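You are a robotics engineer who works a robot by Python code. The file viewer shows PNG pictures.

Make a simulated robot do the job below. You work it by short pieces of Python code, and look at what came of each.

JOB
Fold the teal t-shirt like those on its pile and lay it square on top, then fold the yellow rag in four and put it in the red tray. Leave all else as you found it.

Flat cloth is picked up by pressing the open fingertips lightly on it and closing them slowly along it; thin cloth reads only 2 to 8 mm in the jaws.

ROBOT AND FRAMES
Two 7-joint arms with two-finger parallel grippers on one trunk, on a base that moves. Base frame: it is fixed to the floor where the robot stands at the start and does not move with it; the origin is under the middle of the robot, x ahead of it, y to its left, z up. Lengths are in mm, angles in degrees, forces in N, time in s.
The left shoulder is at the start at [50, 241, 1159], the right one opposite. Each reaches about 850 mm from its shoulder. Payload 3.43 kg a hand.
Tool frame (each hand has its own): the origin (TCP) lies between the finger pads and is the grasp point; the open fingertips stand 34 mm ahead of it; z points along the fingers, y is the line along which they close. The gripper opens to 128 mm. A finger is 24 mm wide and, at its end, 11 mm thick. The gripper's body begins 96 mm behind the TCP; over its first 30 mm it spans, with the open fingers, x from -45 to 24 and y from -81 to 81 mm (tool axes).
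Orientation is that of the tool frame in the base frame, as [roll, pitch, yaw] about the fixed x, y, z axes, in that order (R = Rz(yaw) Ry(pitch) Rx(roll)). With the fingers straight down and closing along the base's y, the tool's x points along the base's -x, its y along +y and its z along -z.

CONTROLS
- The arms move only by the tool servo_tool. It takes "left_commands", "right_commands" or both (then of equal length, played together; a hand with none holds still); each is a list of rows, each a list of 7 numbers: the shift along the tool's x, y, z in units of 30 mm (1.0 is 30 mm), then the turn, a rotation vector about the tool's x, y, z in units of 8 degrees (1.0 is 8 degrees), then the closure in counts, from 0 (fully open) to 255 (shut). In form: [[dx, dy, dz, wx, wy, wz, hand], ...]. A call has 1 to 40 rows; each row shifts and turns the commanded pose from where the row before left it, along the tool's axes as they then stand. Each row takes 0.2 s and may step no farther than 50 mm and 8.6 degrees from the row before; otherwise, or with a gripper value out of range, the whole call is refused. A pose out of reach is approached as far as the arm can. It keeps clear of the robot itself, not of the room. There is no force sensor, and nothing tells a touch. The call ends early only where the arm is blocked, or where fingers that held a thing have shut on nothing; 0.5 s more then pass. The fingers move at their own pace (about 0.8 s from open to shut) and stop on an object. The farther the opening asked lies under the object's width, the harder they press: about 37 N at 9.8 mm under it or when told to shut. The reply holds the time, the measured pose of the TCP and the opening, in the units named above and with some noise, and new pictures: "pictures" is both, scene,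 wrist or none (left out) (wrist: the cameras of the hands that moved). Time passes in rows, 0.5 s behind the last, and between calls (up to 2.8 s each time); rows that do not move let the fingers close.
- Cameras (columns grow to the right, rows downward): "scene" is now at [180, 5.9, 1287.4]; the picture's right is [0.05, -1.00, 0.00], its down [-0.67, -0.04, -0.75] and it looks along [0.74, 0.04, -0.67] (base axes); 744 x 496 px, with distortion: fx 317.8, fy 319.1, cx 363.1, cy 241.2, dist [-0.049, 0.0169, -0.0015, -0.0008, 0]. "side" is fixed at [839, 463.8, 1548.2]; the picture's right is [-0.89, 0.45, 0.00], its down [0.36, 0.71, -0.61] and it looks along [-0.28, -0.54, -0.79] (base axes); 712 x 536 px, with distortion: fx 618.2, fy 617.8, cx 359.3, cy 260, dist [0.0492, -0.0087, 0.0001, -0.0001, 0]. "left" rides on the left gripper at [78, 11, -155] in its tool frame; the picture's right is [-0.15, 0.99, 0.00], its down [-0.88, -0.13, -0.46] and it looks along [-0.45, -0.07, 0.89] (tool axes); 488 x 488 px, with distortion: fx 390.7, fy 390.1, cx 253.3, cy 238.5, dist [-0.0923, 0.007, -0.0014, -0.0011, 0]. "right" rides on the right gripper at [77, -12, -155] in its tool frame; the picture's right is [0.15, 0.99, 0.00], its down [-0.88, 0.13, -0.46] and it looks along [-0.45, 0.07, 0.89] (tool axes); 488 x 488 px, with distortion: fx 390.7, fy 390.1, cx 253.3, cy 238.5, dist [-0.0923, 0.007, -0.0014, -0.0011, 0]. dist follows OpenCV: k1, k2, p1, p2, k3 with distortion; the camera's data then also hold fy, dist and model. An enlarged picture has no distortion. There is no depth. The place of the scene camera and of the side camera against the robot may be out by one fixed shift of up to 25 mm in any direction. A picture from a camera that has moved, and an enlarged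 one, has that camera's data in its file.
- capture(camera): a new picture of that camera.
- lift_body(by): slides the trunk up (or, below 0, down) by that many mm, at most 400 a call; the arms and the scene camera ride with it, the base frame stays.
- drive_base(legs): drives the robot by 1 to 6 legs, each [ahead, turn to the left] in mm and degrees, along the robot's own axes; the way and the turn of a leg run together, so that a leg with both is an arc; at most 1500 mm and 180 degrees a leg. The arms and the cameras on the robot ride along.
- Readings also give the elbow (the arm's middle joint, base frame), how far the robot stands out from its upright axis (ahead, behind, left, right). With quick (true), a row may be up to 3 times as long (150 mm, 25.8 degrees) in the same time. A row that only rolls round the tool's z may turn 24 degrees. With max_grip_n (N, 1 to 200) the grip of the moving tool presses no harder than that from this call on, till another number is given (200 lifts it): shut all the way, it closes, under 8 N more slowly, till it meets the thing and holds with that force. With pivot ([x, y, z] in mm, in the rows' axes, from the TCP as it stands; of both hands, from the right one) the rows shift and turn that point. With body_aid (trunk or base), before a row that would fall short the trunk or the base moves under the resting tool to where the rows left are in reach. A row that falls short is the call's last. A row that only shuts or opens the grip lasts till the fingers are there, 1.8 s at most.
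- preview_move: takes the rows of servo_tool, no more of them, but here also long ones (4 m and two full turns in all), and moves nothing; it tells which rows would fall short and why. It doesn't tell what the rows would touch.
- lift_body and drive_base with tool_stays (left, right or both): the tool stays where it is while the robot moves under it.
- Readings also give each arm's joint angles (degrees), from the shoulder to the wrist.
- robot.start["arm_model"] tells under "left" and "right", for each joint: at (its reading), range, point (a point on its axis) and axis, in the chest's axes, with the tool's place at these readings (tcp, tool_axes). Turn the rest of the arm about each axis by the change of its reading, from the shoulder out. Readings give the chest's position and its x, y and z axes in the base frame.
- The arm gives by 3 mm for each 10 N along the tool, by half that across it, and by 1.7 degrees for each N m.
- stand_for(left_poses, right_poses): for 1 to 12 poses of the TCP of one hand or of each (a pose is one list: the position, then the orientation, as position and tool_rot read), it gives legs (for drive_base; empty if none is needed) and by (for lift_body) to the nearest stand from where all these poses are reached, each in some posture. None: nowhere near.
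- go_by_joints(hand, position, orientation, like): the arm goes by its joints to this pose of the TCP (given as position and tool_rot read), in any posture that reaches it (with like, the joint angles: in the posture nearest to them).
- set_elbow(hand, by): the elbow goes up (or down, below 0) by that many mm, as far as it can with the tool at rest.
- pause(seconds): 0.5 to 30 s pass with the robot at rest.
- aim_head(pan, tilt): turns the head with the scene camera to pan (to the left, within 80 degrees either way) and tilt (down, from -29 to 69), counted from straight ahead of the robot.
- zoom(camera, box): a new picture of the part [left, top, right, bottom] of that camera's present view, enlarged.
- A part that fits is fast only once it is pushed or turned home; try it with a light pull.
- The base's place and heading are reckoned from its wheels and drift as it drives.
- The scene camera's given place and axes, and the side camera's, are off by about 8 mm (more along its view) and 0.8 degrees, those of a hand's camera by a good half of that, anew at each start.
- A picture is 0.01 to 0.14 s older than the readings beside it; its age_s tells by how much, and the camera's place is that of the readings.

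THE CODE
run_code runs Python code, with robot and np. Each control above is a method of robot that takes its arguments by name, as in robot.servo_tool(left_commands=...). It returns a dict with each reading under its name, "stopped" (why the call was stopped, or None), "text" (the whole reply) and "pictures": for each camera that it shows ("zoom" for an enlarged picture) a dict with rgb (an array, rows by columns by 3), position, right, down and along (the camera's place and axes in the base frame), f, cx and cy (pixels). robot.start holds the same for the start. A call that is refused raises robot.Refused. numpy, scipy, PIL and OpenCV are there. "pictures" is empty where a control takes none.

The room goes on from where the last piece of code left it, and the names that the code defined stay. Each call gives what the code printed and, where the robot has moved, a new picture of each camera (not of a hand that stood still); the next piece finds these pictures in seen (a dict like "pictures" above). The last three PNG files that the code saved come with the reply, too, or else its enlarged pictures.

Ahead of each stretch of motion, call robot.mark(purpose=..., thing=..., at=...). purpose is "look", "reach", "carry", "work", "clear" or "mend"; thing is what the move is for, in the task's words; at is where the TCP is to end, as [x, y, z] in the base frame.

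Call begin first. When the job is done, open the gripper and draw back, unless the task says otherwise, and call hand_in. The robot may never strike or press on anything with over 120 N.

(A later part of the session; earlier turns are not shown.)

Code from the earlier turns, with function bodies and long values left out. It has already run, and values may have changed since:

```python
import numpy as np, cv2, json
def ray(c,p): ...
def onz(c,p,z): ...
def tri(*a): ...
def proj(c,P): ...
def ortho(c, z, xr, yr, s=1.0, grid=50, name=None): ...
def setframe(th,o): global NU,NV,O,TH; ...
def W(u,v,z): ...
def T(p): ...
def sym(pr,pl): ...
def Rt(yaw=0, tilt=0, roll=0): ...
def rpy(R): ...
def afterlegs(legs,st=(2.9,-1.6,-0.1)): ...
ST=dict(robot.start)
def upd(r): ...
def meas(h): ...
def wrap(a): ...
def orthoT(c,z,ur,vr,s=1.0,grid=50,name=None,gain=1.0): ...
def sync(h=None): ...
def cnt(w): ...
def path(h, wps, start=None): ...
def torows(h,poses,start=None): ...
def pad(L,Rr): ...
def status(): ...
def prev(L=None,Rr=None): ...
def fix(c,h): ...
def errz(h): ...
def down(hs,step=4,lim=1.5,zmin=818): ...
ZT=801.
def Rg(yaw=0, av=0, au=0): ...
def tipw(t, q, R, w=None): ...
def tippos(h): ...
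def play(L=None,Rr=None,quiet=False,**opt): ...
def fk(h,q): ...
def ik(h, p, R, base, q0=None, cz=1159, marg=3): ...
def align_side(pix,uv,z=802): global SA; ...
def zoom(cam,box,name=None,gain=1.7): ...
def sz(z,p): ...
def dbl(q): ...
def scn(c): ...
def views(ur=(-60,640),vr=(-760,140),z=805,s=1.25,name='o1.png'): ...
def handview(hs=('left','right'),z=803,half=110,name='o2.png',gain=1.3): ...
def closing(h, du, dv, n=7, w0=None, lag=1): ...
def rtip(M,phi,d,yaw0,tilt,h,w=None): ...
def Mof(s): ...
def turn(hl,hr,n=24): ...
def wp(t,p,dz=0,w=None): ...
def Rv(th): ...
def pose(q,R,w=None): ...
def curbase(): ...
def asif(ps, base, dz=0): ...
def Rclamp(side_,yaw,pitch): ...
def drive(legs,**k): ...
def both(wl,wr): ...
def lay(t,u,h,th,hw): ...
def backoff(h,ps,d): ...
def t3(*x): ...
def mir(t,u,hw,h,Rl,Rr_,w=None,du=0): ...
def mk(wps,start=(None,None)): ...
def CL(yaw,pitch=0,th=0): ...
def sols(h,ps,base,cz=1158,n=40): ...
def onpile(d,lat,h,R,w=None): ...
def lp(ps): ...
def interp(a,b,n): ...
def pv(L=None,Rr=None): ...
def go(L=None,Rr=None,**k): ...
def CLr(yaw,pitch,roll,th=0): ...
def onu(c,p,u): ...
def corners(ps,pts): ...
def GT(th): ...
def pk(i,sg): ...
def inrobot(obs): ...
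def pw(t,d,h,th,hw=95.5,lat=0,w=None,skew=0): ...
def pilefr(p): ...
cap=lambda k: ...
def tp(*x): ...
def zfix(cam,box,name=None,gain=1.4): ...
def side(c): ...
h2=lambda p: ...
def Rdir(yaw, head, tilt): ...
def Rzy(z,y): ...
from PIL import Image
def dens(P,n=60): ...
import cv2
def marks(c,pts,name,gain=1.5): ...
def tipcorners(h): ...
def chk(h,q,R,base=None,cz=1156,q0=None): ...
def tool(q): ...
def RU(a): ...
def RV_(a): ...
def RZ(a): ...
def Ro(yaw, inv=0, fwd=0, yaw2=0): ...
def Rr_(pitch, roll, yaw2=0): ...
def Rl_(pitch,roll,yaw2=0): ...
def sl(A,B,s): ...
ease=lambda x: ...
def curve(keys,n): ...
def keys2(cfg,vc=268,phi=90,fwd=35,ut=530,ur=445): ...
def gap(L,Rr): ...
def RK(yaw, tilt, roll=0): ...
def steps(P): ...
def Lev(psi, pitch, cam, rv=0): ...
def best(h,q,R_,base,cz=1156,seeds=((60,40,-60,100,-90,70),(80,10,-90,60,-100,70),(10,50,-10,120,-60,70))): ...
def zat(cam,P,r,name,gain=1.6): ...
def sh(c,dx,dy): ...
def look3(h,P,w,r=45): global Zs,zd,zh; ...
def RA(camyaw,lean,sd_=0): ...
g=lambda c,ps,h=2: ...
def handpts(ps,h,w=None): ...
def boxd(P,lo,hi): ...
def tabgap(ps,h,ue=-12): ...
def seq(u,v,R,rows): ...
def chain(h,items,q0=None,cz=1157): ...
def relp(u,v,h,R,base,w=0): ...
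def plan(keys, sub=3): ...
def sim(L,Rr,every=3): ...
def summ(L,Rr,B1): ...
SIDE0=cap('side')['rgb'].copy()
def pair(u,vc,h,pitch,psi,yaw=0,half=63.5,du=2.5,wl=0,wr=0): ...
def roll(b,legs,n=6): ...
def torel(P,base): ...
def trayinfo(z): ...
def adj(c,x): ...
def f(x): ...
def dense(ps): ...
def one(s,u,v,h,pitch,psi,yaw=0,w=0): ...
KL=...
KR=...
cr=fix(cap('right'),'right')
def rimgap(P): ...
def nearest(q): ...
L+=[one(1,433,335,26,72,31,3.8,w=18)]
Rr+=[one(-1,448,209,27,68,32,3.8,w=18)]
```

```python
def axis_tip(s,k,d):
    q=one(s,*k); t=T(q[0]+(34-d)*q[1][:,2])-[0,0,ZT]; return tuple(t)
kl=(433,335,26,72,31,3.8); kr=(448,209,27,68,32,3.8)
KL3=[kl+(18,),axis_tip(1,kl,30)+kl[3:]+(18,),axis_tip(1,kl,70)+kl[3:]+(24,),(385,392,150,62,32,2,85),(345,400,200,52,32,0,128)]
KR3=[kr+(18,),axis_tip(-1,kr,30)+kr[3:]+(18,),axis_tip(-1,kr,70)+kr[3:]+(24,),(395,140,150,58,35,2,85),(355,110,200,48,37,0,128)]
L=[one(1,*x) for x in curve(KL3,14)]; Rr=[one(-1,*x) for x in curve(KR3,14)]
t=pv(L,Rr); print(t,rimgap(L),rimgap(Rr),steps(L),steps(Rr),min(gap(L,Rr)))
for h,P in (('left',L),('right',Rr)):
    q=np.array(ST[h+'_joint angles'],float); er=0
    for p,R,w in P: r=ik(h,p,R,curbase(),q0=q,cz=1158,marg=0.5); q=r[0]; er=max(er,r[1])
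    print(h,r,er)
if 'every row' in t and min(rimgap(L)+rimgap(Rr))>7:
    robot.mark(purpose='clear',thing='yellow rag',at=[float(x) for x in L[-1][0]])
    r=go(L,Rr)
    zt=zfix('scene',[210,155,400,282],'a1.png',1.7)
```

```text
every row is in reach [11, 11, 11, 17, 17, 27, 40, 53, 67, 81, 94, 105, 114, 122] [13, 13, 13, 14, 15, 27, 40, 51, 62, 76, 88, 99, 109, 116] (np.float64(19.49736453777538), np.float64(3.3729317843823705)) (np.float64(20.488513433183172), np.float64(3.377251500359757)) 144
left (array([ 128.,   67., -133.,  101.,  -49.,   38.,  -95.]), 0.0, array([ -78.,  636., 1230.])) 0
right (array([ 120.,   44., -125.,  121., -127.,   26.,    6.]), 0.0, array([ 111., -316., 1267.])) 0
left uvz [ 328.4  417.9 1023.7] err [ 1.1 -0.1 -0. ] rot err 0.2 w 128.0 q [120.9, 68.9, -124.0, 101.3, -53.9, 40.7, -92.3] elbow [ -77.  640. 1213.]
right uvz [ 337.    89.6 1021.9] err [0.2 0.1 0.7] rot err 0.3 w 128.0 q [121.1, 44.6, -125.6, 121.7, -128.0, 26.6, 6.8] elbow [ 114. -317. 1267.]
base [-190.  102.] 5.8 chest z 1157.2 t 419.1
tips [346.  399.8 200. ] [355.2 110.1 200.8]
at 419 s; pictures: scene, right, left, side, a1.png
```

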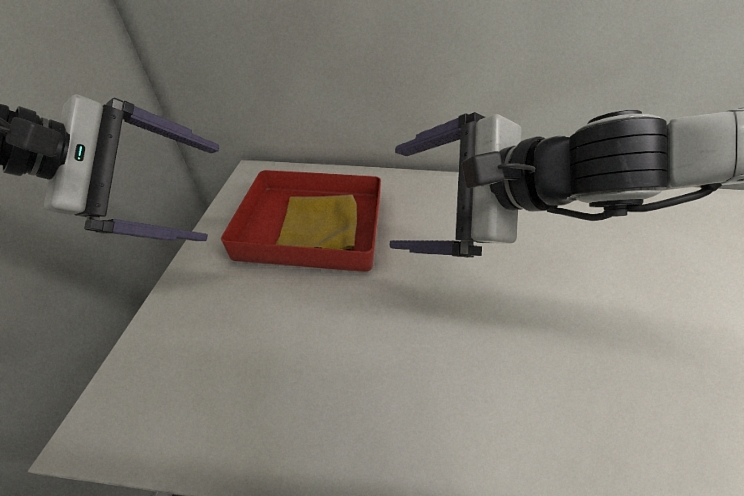

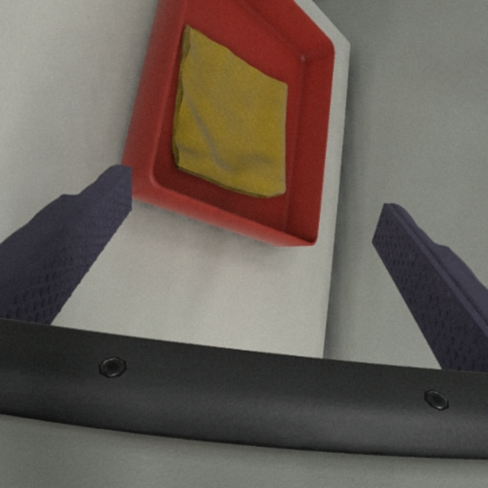

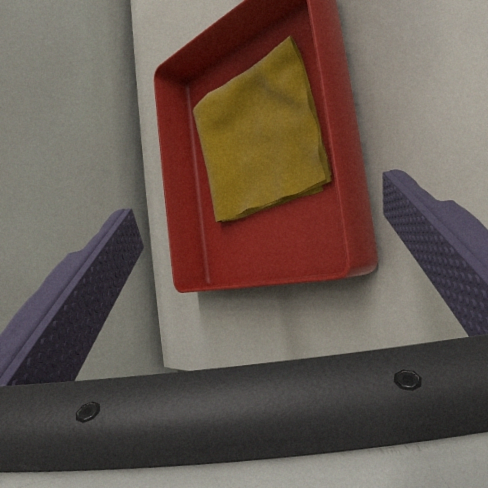

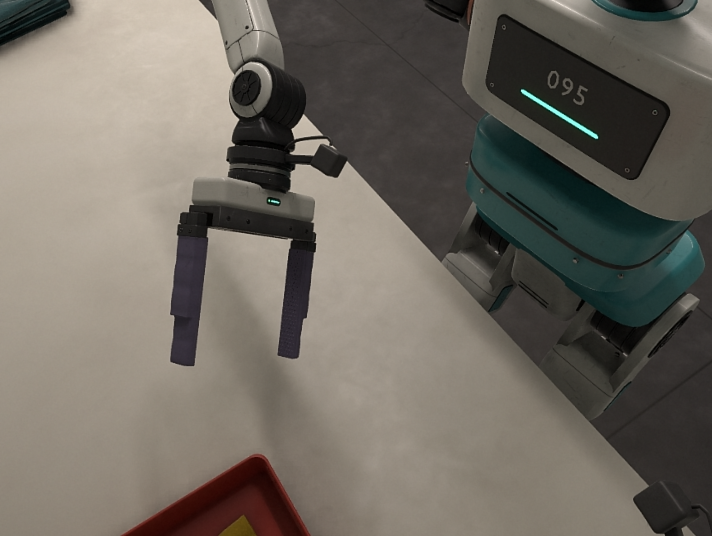

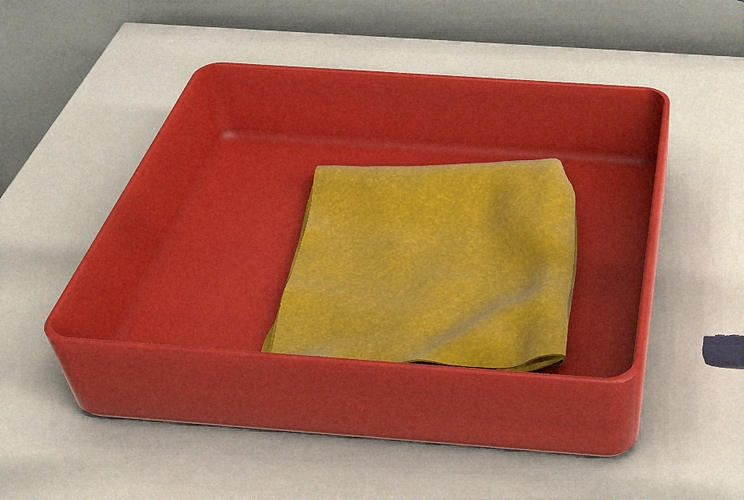

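```python
zl=zfix('left',[150,20,370,240],'a1.png',1.7); zr=zfix('right',[125,5,335,215],'a2.png',1.7)
a=orthoT(zl,ZT+10,(370,640),(140,410),s=0.5,grid=20,gain=1.5); b=orthoT(zr,ZT+10,(370,640),(140,410),s=0.5,grid=20,gain=1.5)
S1=cap('side')['rgb']
def red(im): im=im.astype(int); return (im[...,0]>1.8*im[...,1])&(im[...,0]>45)
def top(im):
    m=red(im)[440:,100:330]; return np.array([np.argmax(m[:,i]) for i in range(40,200,20)])
print('tray rim before/after',top(SIDE0),top(S1))
pile=np.hstack([cv2.resize(x[:70,:100],(540,378),interpolation=cv2.INTER_CUBIC) for x in (SIDE0,S1)])
ab=np.hstack([a[:540,:540],b[:540,:540]])
Image.fromarray(np.vstack([ab,np.clip(pile*1.6,0,255).astype(np.uint8)])).save('o1.png')
```

```text
tray rim before/after [84 72 59 47 35 23 15 43] [84 72 59 47 35 22 15 43]
at 419 s; pictures: a1.png, a2.png, o1.png
```

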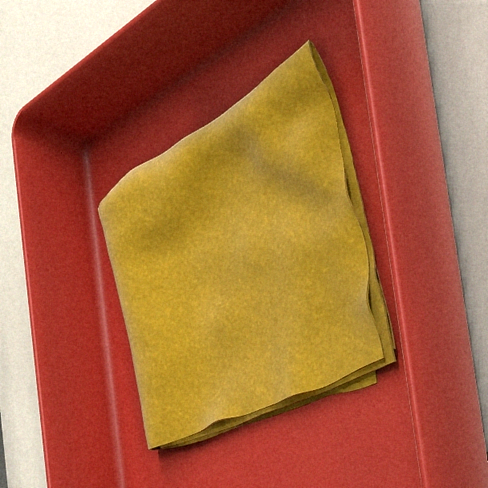

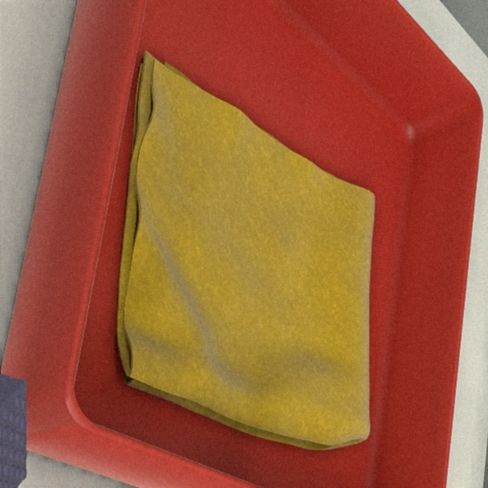

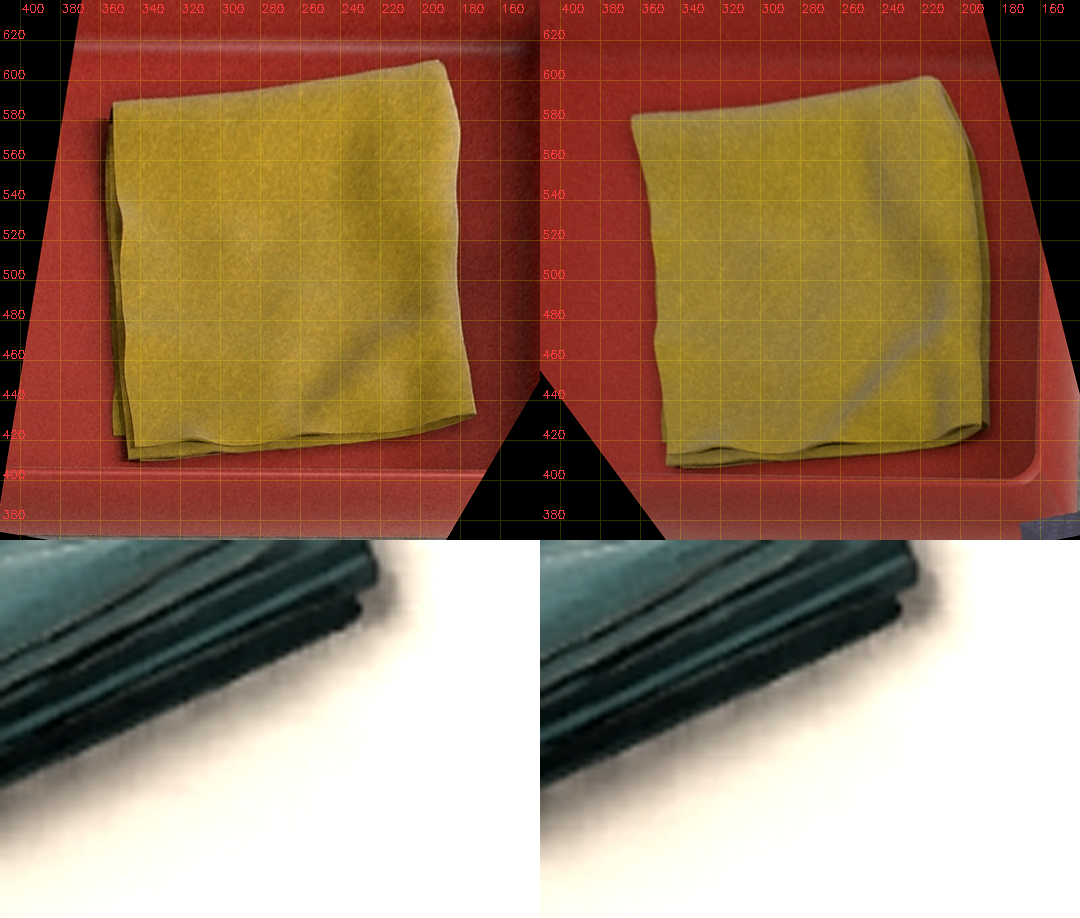

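Request:
hand_in()

```text
Handed in.
```

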